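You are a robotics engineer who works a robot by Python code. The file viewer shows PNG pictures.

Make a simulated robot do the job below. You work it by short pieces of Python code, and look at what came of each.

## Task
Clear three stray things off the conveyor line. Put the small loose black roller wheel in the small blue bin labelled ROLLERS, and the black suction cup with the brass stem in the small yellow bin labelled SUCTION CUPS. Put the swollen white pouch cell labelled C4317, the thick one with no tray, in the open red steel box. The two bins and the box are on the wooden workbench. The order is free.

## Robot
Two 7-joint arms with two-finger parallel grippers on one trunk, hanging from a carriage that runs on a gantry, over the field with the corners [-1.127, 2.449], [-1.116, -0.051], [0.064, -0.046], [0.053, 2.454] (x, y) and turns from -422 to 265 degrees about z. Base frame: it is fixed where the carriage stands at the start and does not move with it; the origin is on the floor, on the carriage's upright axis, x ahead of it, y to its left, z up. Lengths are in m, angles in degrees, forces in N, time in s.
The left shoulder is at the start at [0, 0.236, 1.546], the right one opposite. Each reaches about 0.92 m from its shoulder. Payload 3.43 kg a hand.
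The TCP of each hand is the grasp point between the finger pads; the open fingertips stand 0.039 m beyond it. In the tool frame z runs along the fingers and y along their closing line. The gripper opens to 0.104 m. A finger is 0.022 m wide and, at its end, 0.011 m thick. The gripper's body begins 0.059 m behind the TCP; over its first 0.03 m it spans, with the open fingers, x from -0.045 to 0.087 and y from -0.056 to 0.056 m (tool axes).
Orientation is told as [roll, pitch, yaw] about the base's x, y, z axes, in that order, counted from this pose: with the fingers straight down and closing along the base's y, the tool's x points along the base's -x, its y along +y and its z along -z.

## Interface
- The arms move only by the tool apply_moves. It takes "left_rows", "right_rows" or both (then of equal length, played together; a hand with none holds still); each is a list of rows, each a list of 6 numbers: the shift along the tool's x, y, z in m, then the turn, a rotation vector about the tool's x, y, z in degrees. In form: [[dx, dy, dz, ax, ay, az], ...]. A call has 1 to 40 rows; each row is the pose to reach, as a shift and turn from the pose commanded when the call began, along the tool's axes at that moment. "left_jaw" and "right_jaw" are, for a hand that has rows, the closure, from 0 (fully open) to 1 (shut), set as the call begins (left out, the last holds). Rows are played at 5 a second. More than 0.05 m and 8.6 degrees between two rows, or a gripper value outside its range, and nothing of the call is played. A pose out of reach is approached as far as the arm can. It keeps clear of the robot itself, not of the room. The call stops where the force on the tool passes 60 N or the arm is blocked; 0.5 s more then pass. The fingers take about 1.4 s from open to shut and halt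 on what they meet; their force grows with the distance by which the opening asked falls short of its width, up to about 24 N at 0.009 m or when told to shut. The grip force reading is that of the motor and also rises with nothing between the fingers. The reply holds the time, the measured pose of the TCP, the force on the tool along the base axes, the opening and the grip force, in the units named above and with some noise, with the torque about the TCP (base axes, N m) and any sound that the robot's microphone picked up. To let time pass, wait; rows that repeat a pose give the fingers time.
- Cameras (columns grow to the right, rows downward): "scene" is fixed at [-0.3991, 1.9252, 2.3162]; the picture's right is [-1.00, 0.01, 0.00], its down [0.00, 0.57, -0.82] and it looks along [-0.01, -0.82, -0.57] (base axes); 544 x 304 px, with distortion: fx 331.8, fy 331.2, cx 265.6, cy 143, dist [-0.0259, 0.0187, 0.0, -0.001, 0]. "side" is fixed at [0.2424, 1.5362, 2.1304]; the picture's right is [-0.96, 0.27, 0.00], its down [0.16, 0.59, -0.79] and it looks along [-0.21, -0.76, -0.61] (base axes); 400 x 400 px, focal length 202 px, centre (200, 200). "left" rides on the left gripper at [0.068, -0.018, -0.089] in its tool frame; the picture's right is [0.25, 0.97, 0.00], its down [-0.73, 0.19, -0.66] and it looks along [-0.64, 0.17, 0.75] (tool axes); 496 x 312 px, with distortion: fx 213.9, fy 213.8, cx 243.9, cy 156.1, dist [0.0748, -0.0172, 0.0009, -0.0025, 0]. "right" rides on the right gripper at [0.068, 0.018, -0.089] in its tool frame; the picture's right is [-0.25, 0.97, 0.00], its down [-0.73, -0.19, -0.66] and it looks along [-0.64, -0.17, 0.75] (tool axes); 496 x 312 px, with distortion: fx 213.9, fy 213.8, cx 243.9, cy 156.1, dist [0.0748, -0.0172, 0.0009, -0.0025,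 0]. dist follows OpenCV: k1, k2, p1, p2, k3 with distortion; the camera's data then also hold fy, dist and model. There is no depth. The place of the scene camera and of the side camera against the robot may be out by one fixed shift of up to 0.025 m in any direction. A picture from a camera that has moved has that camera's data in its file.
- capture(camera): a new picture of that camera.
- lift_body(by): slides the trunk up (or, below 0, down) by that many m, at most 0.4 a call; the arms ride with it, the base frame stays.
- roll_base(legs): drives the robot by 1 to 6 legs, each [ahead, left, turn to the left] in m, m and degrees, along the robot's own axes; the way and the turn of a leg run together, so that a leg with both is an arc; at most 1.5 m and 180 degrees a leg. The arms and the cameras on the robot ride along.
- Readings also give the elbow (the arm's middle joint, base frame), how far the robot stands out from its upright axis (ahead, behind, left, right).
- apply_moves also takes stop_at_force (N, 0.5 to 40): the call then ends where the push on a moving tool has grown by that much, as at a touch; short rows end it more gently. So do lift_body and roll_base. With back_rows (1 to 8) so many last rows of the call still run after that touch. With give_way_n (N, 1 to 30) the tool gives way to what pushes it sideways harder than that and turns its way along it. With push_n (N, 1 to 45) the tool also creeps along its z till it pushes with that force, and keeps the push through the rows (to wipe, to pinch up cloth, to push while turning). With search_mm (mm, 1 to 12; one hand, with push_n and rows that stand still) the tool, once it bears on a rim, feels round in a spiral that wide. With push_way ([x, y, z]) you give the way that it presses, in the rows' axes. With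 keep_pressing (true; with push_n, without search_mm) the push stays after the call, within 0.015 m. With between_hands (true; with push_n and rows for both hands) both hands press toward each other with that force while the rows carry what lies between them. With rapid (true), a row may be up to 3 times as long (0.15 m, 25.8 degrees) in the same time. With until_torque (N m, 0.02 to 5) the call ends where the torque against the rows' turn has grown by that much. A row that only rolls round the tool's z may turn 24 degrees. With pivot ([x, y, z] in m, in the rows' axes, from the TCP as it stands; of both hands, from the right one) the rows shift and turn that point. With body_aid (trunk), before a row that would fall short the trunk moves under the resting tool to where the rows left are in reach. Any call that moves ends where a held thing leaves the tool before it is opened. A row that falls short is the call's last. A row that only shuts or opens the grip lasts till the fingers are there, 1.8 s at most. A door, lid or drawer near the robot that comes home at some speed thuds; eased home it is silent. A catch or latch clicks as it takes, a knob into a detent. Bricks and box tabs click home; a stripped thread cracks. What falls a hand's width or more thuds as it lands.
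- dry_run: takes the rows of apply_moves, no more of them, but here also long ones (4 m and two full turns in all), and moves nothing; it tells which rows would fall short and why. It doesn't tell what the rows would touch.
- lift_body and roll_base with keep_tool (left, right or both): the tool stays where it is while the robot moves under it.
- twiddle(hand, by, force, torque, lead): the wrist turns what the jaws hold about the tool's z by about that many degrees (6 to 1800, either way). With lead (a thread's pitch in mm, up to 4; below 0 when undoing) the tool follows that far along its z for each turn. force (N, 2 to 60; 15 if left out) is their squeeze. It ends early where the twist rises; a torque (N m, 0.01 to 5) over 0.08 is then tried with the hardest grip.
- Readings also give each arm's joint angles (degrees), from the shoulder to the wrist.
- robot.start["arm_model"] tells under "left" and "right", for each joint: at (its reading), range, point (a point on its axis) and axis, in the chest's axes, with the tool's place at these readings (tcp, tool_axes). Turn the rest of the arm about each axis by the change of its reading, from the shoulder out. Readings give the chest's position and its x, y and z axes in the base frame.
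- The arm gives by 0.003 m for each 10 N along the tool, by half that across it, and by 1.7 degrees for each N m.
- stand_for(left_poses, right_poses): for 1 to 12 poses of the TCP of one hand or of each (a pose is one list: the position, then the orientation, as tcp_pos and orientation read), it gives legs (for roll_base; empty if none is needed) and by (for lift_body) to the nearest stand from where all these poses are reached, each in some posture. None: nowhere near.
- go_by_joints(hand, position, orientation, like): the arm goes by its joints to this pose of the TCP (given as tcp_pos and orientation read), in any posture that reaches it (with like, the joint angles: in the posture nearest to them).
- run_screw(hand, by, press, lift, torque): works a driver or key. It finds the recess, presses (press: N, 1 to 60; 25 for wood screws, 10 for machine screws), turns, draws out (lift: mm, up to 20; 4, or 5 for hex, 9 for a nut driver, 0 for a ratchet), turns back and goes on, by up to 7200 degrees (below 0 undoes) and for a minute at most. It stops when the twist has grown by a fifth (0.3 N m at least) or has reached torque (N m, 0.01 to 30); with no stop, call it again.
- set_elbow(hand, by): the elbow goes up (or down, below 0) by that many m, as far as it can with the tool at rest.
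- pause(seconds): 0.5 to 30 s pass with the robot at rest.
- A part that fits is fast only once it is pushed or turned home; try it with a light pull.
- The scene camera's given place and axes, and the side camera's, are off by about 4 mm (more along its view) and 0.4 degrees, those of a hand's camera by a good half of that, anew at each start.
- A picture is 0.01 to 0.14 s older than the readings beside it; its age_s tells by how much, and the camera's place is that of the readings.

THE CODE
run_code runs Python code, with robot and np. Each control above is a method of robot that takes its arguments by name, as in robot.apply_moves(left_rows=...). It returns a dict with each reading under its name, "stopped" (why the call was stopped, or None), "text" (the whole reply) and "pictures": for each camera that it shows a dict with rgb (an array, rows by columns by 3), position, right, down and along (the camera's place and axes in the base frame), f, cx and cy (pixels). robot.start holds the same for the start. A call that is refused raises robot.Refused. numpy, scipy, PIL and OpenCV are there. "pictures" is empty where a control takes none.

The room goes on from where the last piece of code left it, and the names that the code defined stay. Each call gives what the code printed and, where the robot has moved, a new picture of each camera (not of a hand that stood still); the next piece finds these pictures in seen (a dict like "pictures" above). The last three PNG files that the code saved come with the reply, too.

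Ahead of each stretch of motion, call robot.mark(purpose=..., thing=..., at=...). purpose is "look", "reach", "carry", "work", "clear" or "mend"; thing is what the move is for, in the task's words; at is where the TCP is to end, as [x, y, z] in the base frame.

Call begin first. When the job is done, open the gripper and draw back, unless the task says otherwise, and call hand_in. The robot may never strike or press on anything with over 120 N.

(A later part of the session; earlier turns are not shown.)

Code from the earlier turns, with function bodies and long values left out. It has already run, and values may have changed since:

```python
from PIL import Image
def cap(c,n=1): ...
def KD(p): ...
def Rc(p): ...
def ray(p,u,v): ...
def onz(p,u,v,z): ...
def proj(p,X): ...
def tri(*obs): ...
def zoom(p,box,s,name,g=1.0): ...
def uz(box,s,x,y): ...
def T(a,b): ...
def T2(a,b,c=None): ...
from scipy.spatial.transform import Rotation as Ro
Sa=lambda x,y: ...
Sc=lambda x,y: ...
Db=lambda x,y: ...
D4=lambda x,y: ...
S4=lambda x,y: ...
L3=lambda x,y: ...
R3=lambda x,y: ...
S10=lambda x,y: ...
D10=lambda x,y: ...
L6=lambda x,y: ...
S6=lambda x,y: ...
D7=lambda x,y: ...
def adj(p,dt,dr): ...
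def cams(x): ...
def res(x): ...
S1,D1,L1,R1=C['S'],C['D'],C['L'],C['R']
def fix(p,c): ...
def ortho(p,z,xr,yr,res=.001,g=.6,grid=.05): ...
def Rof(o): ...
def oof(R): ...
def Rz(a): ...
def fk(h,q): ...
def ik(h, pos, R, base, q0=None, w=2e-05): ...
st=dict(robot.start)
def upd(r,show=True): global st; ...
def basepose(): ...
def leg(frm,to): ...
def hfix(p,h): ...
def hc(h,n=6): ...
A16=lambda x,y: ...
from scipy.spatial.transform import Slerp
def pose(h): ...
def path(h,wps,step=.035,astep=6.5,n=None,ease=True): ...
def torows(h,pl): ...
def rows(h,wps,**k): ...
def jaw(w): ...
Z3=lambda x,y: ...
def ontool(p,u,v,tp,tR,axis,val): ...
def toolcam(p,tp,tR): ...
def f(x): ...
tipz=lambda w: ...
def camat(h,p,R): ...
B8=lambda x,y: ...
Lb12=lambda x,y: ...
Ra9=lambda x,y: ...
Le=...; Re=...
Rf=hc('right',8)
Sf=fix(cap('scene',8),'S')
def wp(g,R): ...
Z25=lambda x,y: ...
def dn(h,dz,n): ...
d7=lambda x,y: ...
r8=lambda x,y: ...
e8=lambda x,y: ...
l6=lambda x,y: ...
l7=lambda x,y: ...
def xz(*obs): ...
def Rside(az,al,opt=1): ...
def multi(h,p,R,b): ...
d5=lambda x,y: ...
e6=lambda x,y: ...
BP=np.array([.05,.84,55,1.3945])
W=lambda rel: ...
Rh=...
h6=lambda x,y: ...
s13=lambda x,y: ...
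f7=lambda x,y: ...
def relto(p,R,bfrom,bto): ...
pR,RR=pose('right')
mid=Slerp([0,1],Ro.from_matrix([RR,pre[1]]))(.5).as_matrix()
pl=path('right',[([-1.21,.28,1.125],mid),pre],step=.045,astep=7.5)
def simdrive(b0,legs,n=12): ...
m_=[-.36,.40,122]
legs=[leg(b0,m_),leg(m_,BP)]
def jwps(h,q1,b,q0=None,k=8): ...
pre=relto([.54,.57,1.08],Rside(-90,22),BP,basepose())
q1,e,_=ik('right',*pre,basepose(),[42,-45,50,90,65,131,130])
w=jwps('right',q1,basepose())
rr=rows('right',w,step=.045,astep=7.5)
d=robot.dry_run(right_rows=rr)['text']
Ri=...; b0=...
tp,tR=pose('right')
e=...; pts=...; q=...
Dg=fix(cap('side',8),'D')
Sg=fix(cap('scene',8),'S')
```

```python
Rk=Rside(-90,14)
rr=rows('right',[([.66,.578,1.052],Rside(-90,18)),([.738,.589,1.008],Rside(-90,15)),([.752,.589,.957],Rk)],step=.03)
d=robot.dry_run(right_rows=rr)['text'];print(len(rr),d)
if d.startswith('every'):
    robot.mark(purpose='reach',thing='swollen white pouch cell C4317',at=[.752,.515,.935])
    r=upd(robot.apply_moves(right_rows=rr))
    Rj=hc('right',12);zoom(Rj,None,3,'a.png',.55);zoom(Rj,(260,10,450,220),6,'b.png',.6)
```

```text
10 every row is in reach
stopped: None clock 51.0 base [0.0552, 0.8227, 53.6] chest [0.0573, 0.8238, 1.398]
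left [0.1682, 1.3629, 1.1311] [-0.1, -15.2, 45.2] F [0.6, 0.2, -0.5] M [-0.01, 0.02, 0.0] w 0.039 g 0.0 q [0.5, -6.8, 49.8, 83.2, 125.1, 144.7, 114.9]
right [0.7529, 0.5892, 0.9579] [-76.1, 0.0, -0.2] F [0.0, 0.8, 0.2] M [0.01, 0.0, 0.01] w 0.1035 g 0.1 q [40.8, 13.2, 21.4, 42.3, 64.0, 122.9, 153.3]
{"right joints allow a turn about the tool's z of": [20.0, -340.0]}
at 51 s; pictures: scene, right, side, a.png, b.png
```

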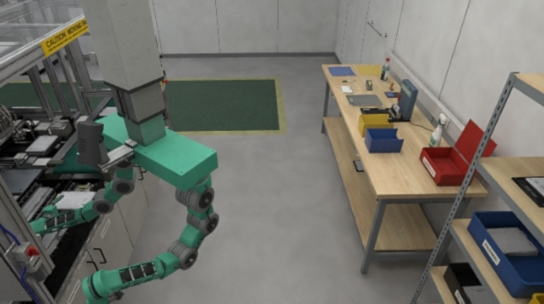

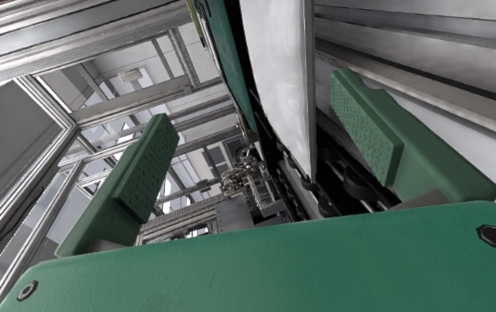

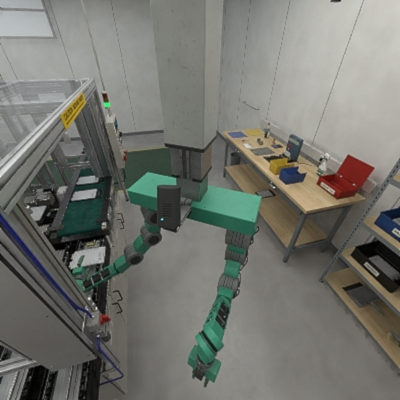

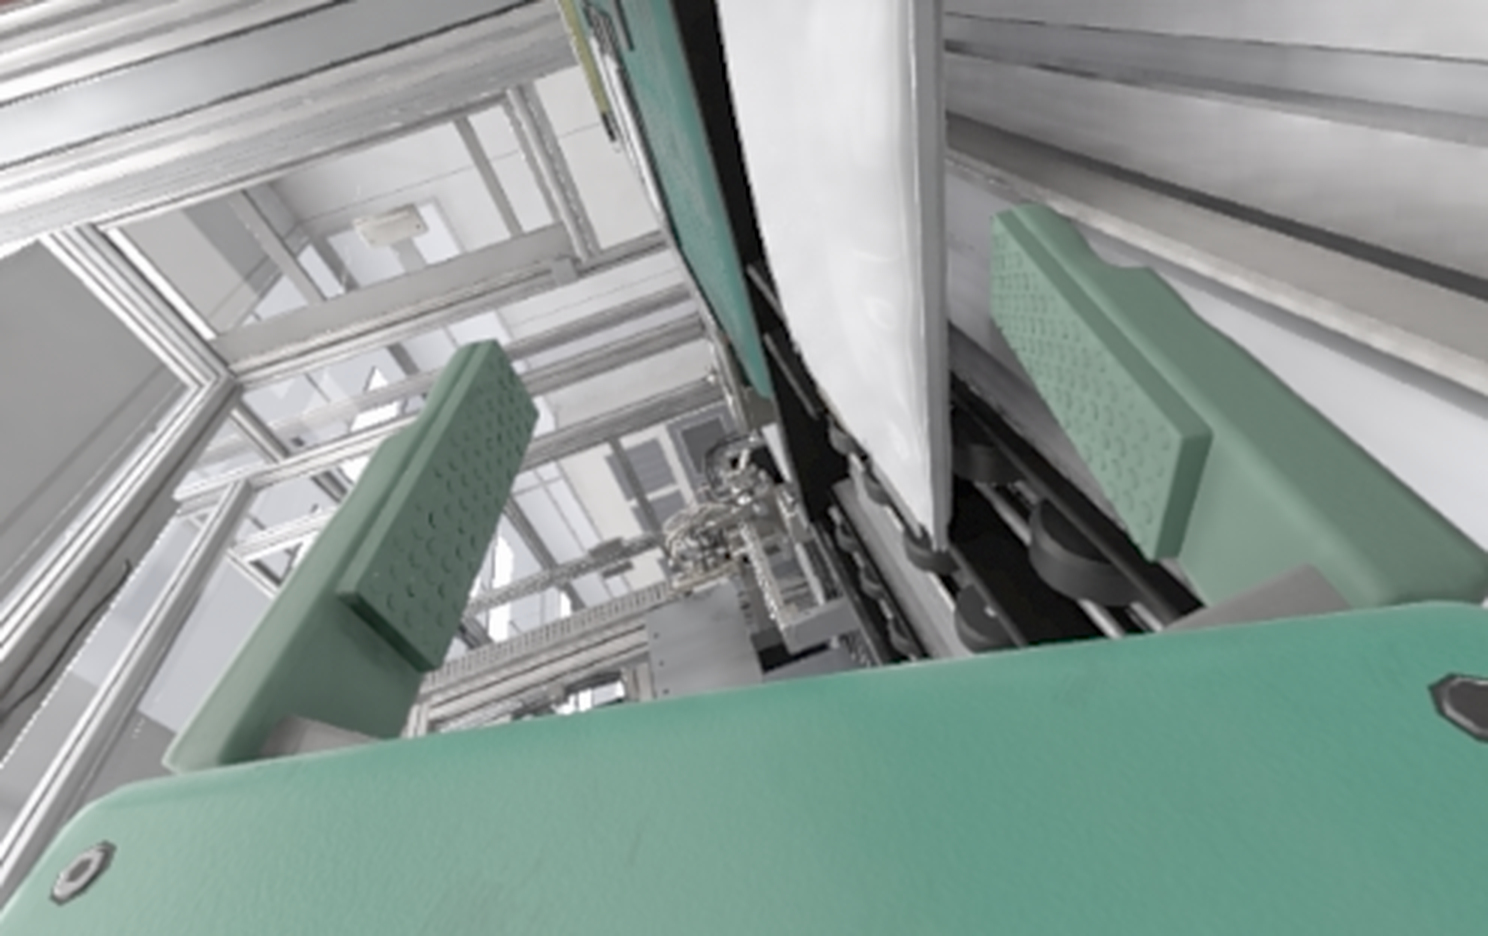

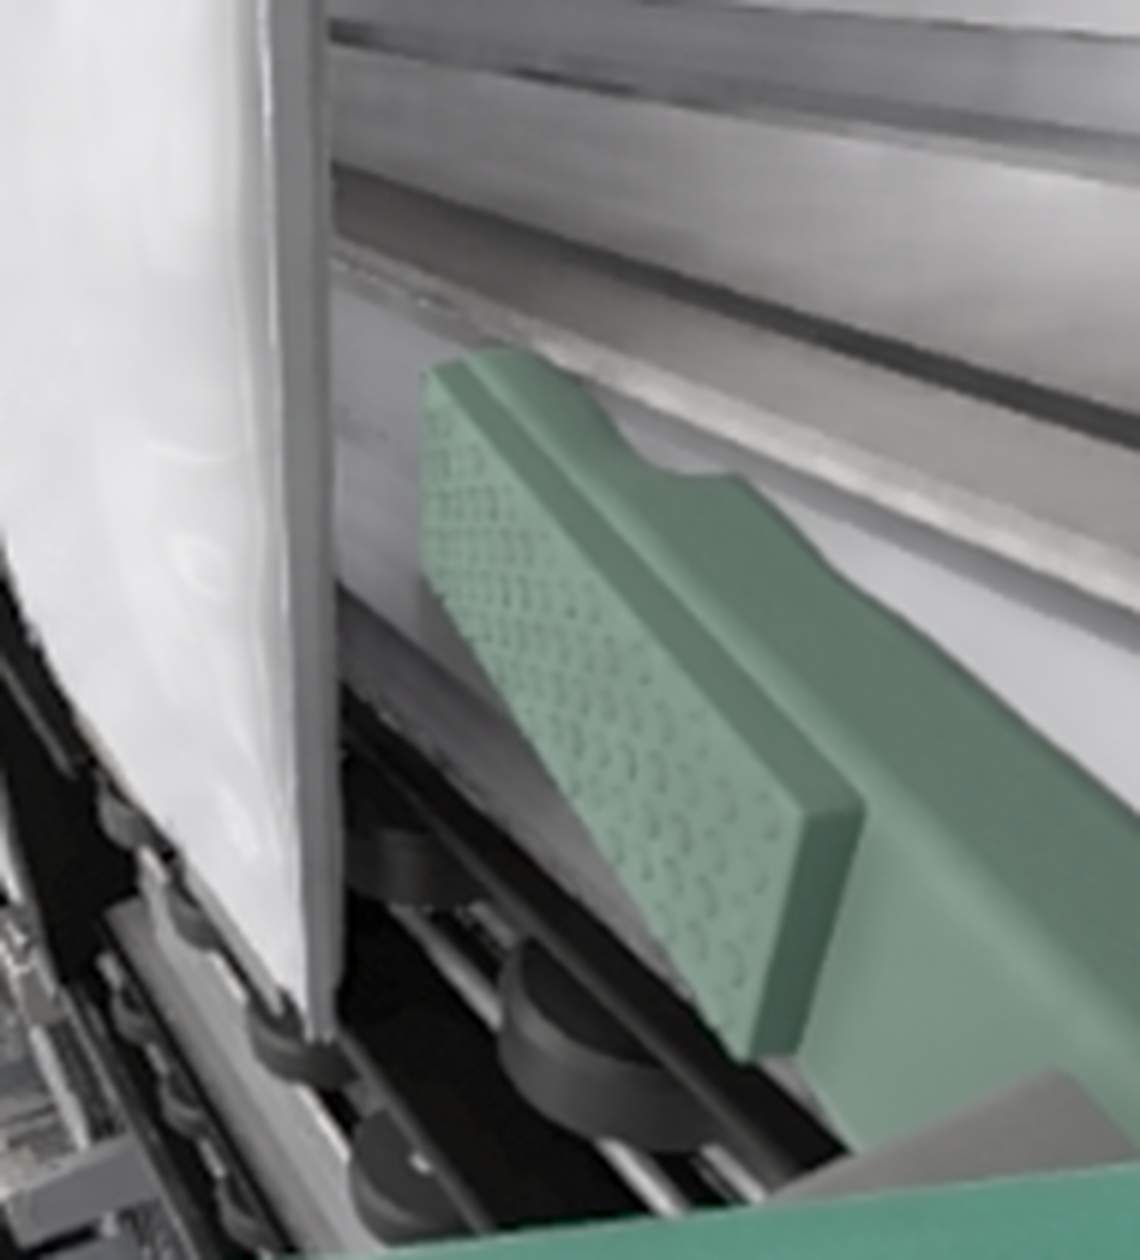

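```python
def ony(p,u,v,y):
    o,d=ray(p,u,v); return o+d*(y-o[1])/d[1]
j6=lambda x,y:(Rj,*uz((260,10),6,x,y))
print(Rj['position'])
for q in[(270,0),(312,0),(328,0),(278,300),(318,300),(333,300),(290,600),(337,600),(305,1000),(343,950),(320,1040)]: print(q,ony(*j6(*q),.539))
print('top',[ony(Rj,*Z3(*q),.43).round(4) for q in[(720,0),(745,170),(775,300)]])
print('beam front',xz(j6(900,500),r8(900,515),l6(340,335),d7(520,503),e8(540,440)))
print('beam back',xz(j6(400,640),r8(850,655),l6(300,430),d7(520,632),e8(450,552)))
def onx(p,u,v,x):
    o,d=ray(p,u,v); return o+d*(x-o[0])/d[0]
for q in[(900,20),(900,140),(900,335),(900,365),(900,480),(900,520),(900,545)]: print(q,onx(*j6(*q),.756),onz(*j6(*q),.865),onz(*j6(*q),.83))
print('roller top',[onx(*j6(498,1020),x) for x in(.83,.835,.84)])
tp,tR=pose('right');print('pad tip seen',onx(*j6(425,372),tp[0]-.011),'model',tp+tR@[.011,.052,.039])
Image.fromarray(np.vstack([np.hstack([ortho(p,.865,(.66,.92),(.5,.75),.0004,grid=.025) for p in ps]) for ps in((Rj,Le),(Re,L1))])).save('c.png')
```

```text
[0.6868 0.6804 0.9594]
(270, 0) [0.7147 0.539  0.8946]
(312, 0) [0.716  0.539  0.8904]
(328, 0) [0.7165 0.539  0.8888]
(278, 300) [0.7424 0.539  0.8954]
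(318, 300) [0.744  0.539  0.8908]
(333, 300) [0.7446 0.539  0.889 ]
(290, 600) [0.7804 0.539  0.8962]
(337, 600) [0.783  0.539  0.8897]
(305, 1000) [0.8576 0.539  0.8985]
(343, 950) [0.8489 0.539  0.8913]
(320, 1040) [0.869  0.539  0.8964]
top [array([0.7101, 0.43  , 0.9085]), array([0.7596, 0.43  , 0.9128]), array([0.8125, 0.43  , 0.9127])]
beam front (array([0.7615, 0.862 ]), array([ 0.0005, -0.0008, -0.0003, -0.0012,  0.0018]))
beam back (array([0.8152, 0.8655]), array([ 0.0004, -0.0011,  0.0004, -0.0013,  0.0016]))
(900, 20) [0.756  0.4885 0.7771] [0.7226 0.581  0.865 ] [0.7359 0.5442 0.83  ]
(900, 140) [0.756  0.5266 0.8096] [0.7304 0.5835 0.865 ] [0.7466 0.5476 0.83  ]
(900, 335) [0.756  0.5689 0.8457] [0.7443 0.5878 0.865 ] [0.7656 0.5535 0.83  ]
(900, 365) [0.756  0.574  0.8501] [0.7465 0.5886 0.865 ] [0.7687 0.5545 0.83  ]
(900, 480) [0.756  0.591  0.8646] [0.7557 0.5913 0.865 ] [0.7813 0.5583 0.83  ]
(900, 520) [0.756  0.5961 0.869 ] [0.7591 0.5924 0.865 ] [0.7859 0.5597 0.83  ]
(900, 545) [0.756  0.5991 0.8716] [0.7612 0.593  0.865 ] [0.7888 0.5606 0.83  ]
roller top [array([0.83  , 0.5759, 0.8883]), array([0.835 , 0.5723, 0.8858]), array([0.84  , 0.5687, 0.8833])]
pad tip seen [0.7419 0.5689 0.8951] model [0.7418 0.5639 0.8981]
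at 51 s; pictures: c.png
```

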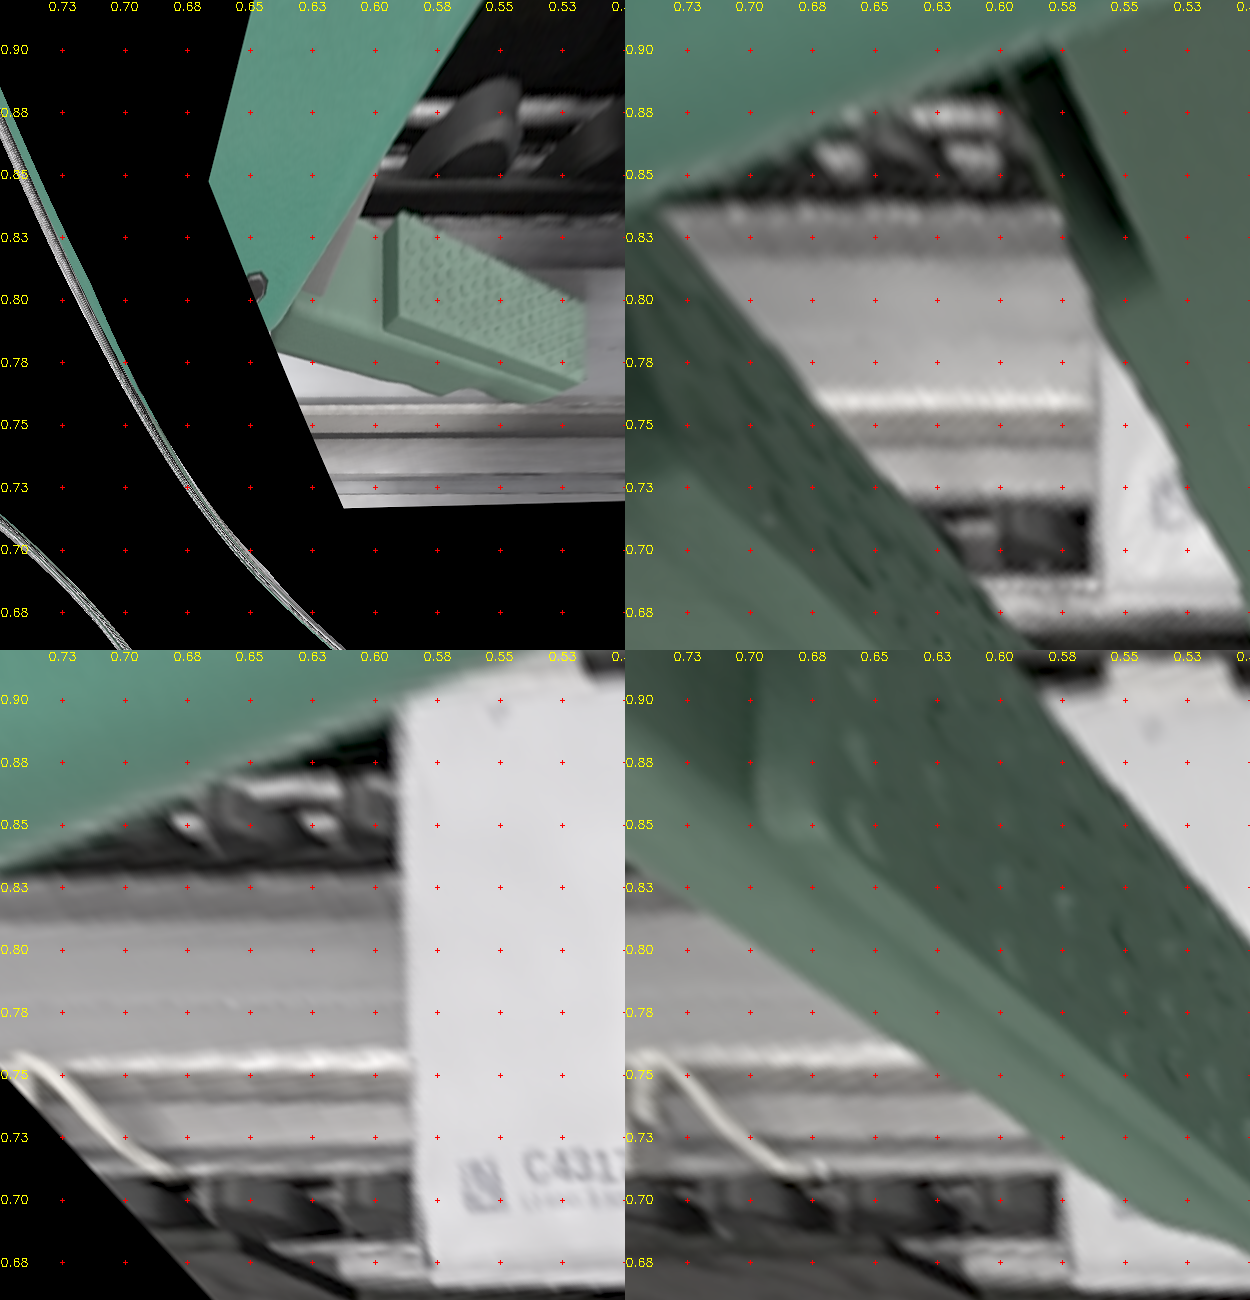

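```python
Rk=Rside(-90,12)
rr=rows('right',[([.755,.577,.941],Rk),([.755,.562,.9387],Rk),([.755,.511,.9387],Rk)],step=.008)
d=robot.dry_run(right_rows=rr)['text'];print(len(rr),d)
if d.startswith('every'):
    robot.mark(purpose='reach',thing='swollen white pouch cell C4317',at=[.755,.511,.9387])
    r=upd(robot.apply_moves(right_rows=rr,stop_at_force=4))
    Rk_=hc('right',8);zoom(Rk_,None,3,'a.png',.55)
    Dg=fix(cap('side',8),'D');zoom(Dg,(50,225,140,305),12,'b.png',.7)
```

```text
12 every row is in reach
stopped: None clock 55.0 base [0.0552, 0.8227, 53.6] chest [0.0572, 0.8237, 1.398]
left [0.168, 1.3628, 1.131] [-0.1, -15.2, 45.2] F [0.2, 0.0, -0.6] M [-0.01, -0.01, 0.0] w 0.039 g 0.3 q [0.5, -6.8, 49.8, 83.2, 125.0, 144.7, 114.9]
right [0.7546, 0.5111, 0.9368] [-78.1, 0.2, 0.3] F [-0.6, 0.1, 0.2] M [0.03, 0.01, 0.01] w 0.1035 g 0.1 q [49.4, 14.2, 17.4, 41.9, 67.0, 110.1, 161.3]
{"right joints allow a turn about the tool's z of": [10.0, -340.0]}
at 55 s; pictures: scene, right, side, a.png, b.png
```

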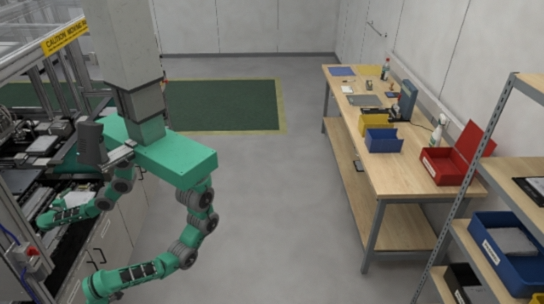

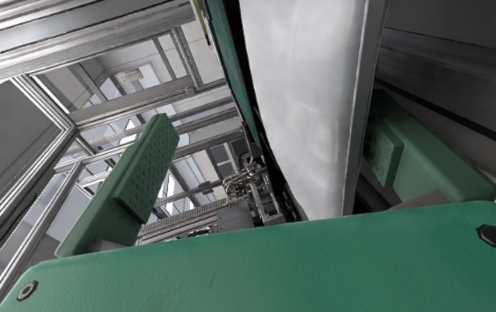

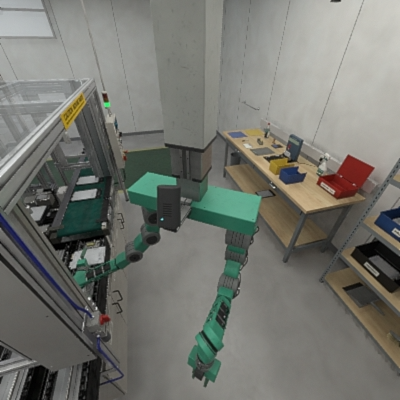

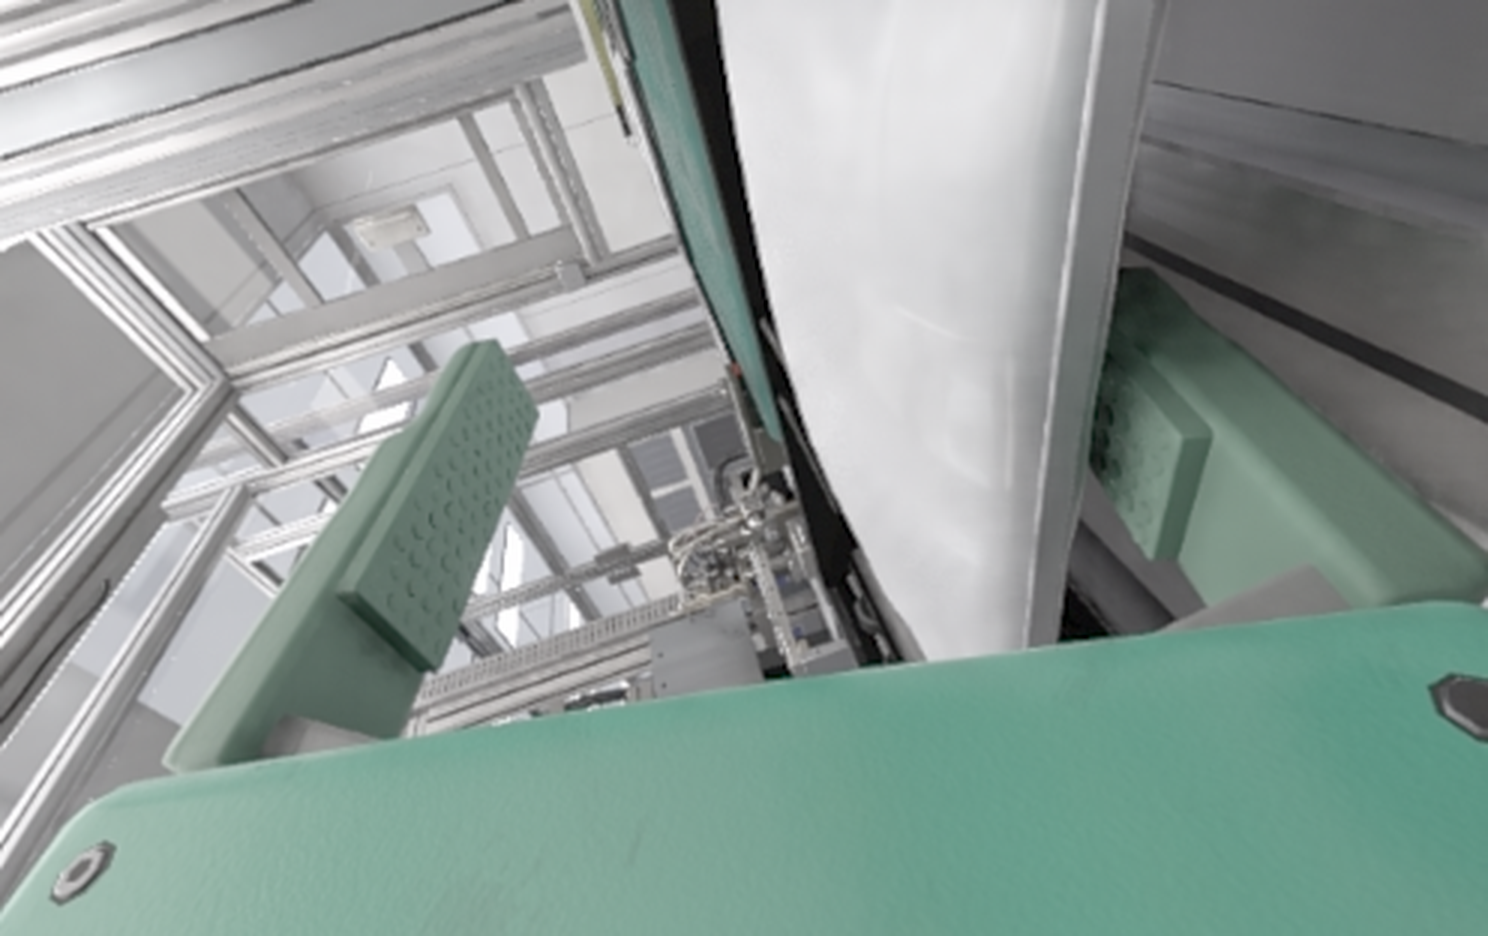

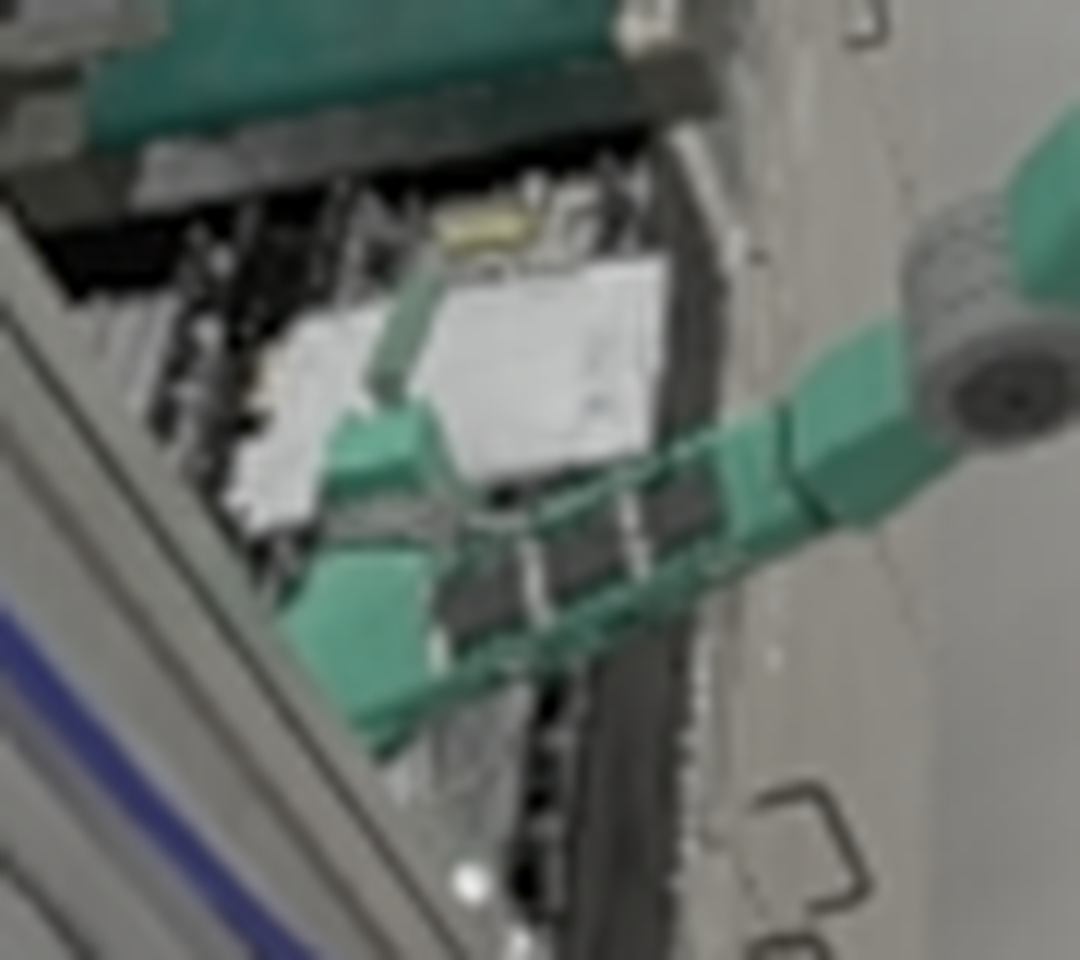

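```python
tp,tR=pose('right')
robot.mark(purpose='reach',thing='swollen white pouch cell C4317',at=(tp+[0,-.015,-.001]).tolist())
rr=rows('right',[(tp+[0,-.015,-.001],Rside(-90,16))],n=6);rr+=rr[-1:]*2
r=upd(robot.apply_moves(right_rows=rr,right_jaw=1))
Rl=hc('right',8);zoom(Rl,None,3,'a.png',.55)
Dg=fix(cap('side',8),'D');zoom(Dg,(50,225,140,305),12,'b.png',.7)
```

```text
stopped: None clock 57.3 base [0.0552, 0.8227, 53.6] chest [0.0569, 0.8228, 1.3983]
left [0.1687, 1.3624, 1.1318] [-0.1, -15.2, 45.2] F [0.1, -0.1, -0.2] M [0.01, -0.02, 0.01] w 0.039 g 0.0 q [0.5, -6.8, 49.8, 83.2, 125.0, 144.7, 114.9]
right [0.7541, 0.4965, 0.9344] [-73.7, -0.6, -0.1] F [-0.5, -0.4, -0.4] M [-0.01, -0.2, -0.09] w 0.0233 g 24.1 q [51.5, 12.3, 18.9, 44.9, 72.4, 106.8, 160.6]
{'left_mean force': [0.14, 0.01, -0.04], 'right_mean force': [-0.3, 0.23, -0.17], "right joints allow a turn about the tool's z of": [10.0, -340.0]}
at 57 s; pictures: scene, right, side, a.png, b.png
```

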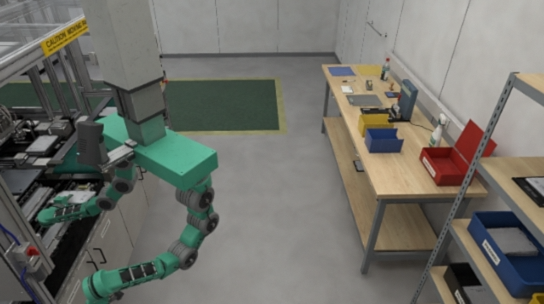

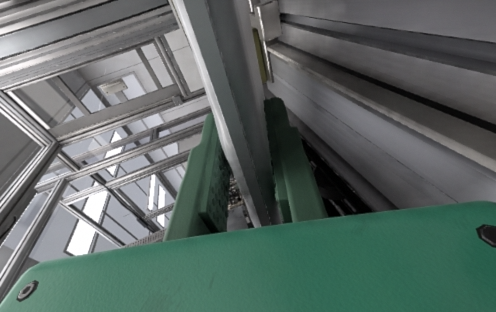

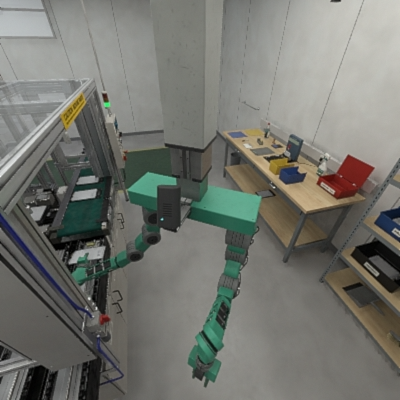

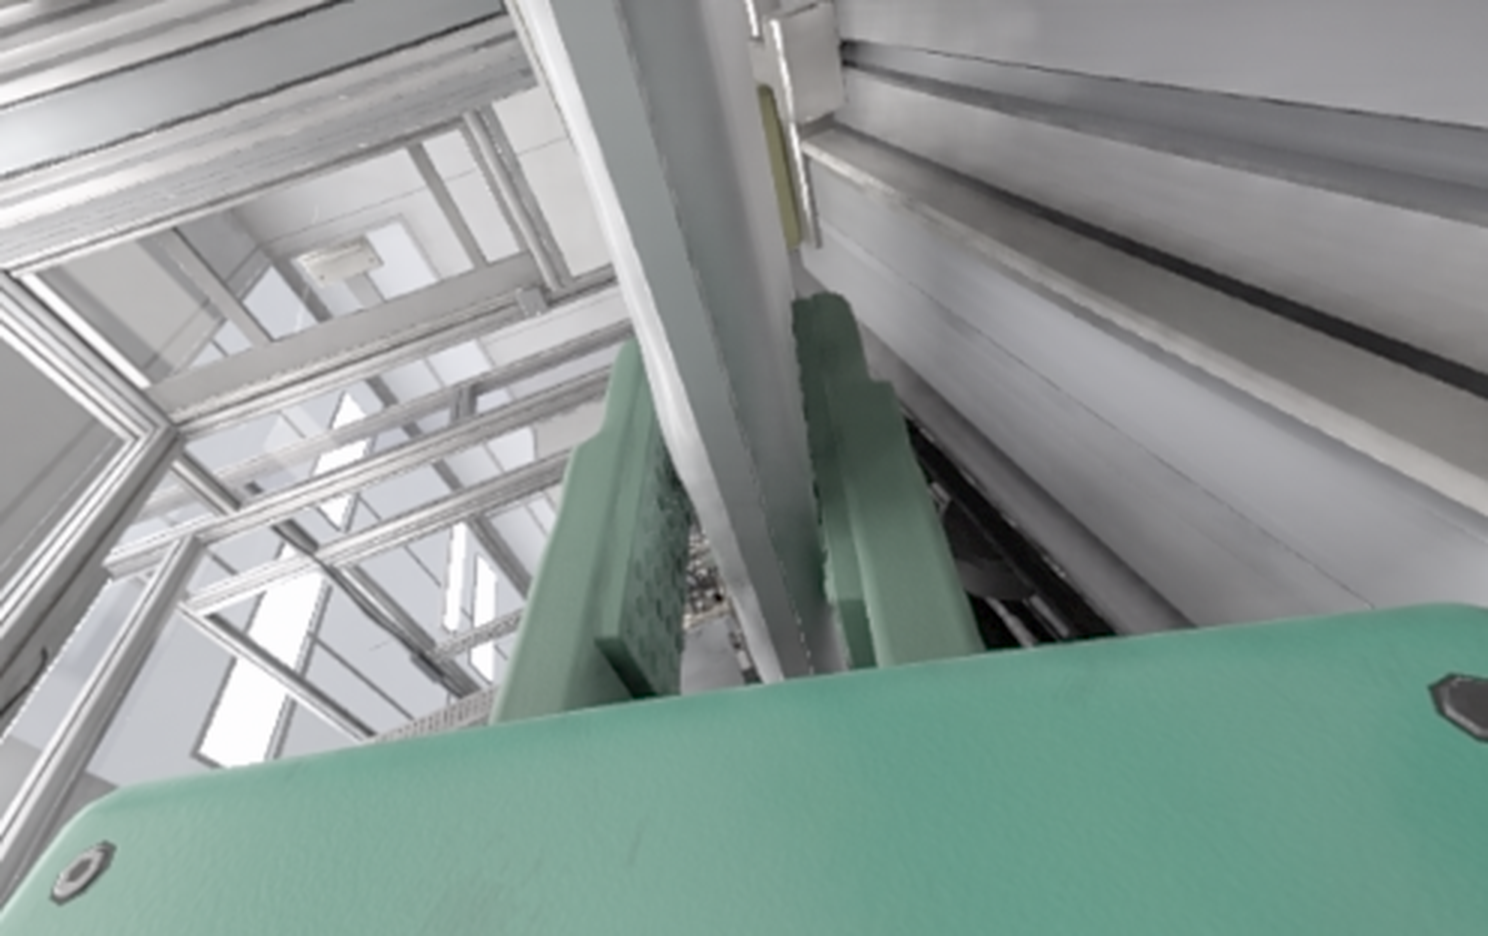

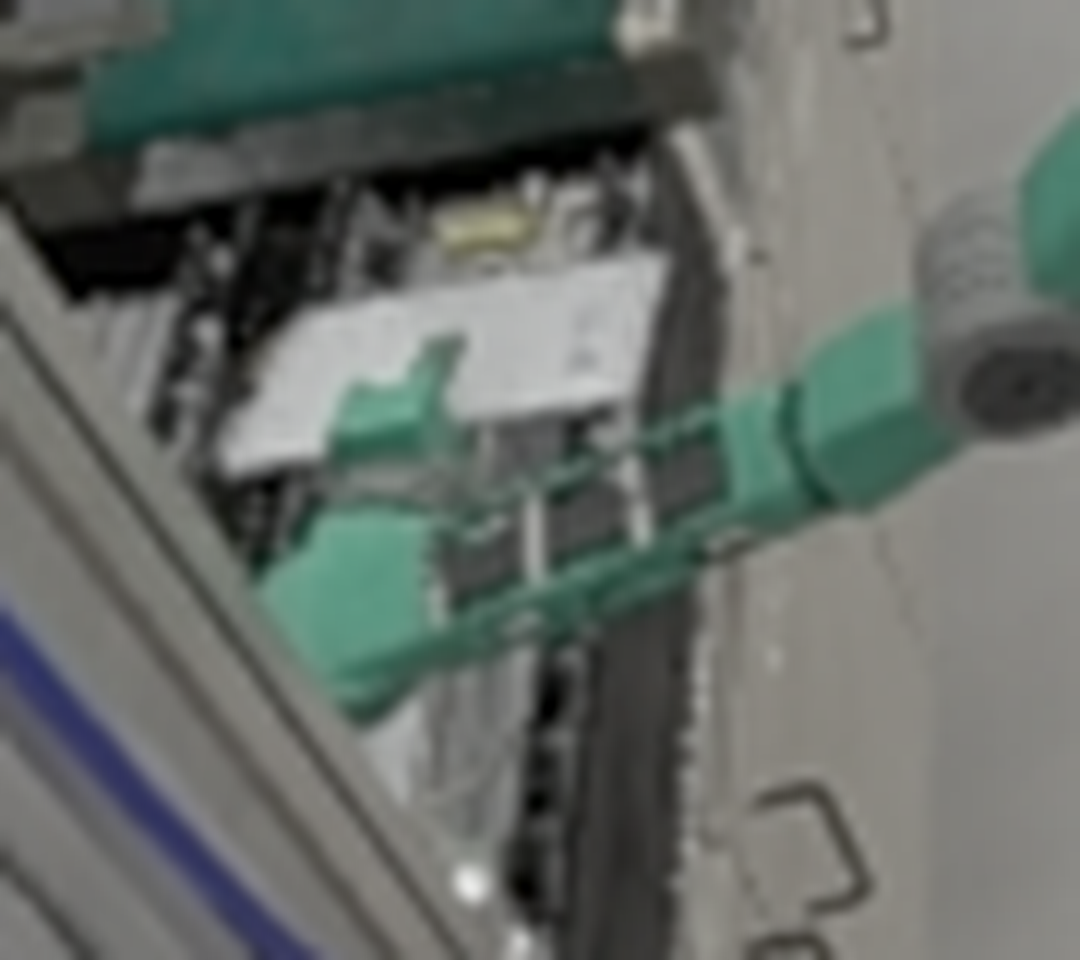

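```python
tp,tR=pose('right');GP=(tp.copy(),tR.copy())
robot.mark(purpose='carry',thing='swollen white pouch cell C4317',at=(tp+[-.01,0,.085]).tolist())
r=upd(robot.apply_moves(right_rows=rows('right',[(tp+[0,0,.04],tR),(tp+[-.01,0,.085],Rside(-90,18))],step=.018)))
Rm=hc('right',8);zoom(Rm,None,3,'a.png',.55)
Dm=fix(cap('side',8),'D');zoom(Dm,(50,215,140,295),12,'b.png',.7)
Sm=fix(cap('scene',8),'S');zoom(Sm,(20,160,120,230),12,'c.png',.7)
fs=[robot.capture(camera='right') for i in range(15)]
print(np.mean([f['right_contact_force'] for f in fs],0),np.mean([f['right_moment'] for f in fs],0))
```

```text
stopped: None clock 58.9 base [0.0552, 0.8227, 53.6] chest [0.0567, 0.8229, 1.3983]
left [0.1685, 1.3626, 1.1318] [-0.1, -15.1, 45.2] F [0.0, 0.4, 0.8] M [-0.01, 0.02, 0.05] w 0.039 g 0.1 q [0.5, -6.8, 49.8, 83.2, 125.0, 144.7, 114.9]
right [0.7433, 0.4968, 1.0192] [-71.8, 0.6, 0.1] F [-0.4, 0.0, -7.1] M [0.2, 0.02, 0.0] w 0.0233 g 23.9 q [51.6, 1.4, 30.0, 59.5, 71.2, 112.7, 142.2]
{"right joints allow a turn about the tool's z of": [30.0, -330.0]}
Traceback (most recent call last):
  File "code44", line 9, in <module>
    print(np.mean([f['right_contact_force'] for f in fs],0),np.mean([f['right_moment'] for f in fs],0))
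                   ~^^^^^^^^^^^^^^^^^^^^^^^
KeyError: 'right_contact_force'
at 59 s; pictures: scene, right, side, a.png, b.png, c.png
```

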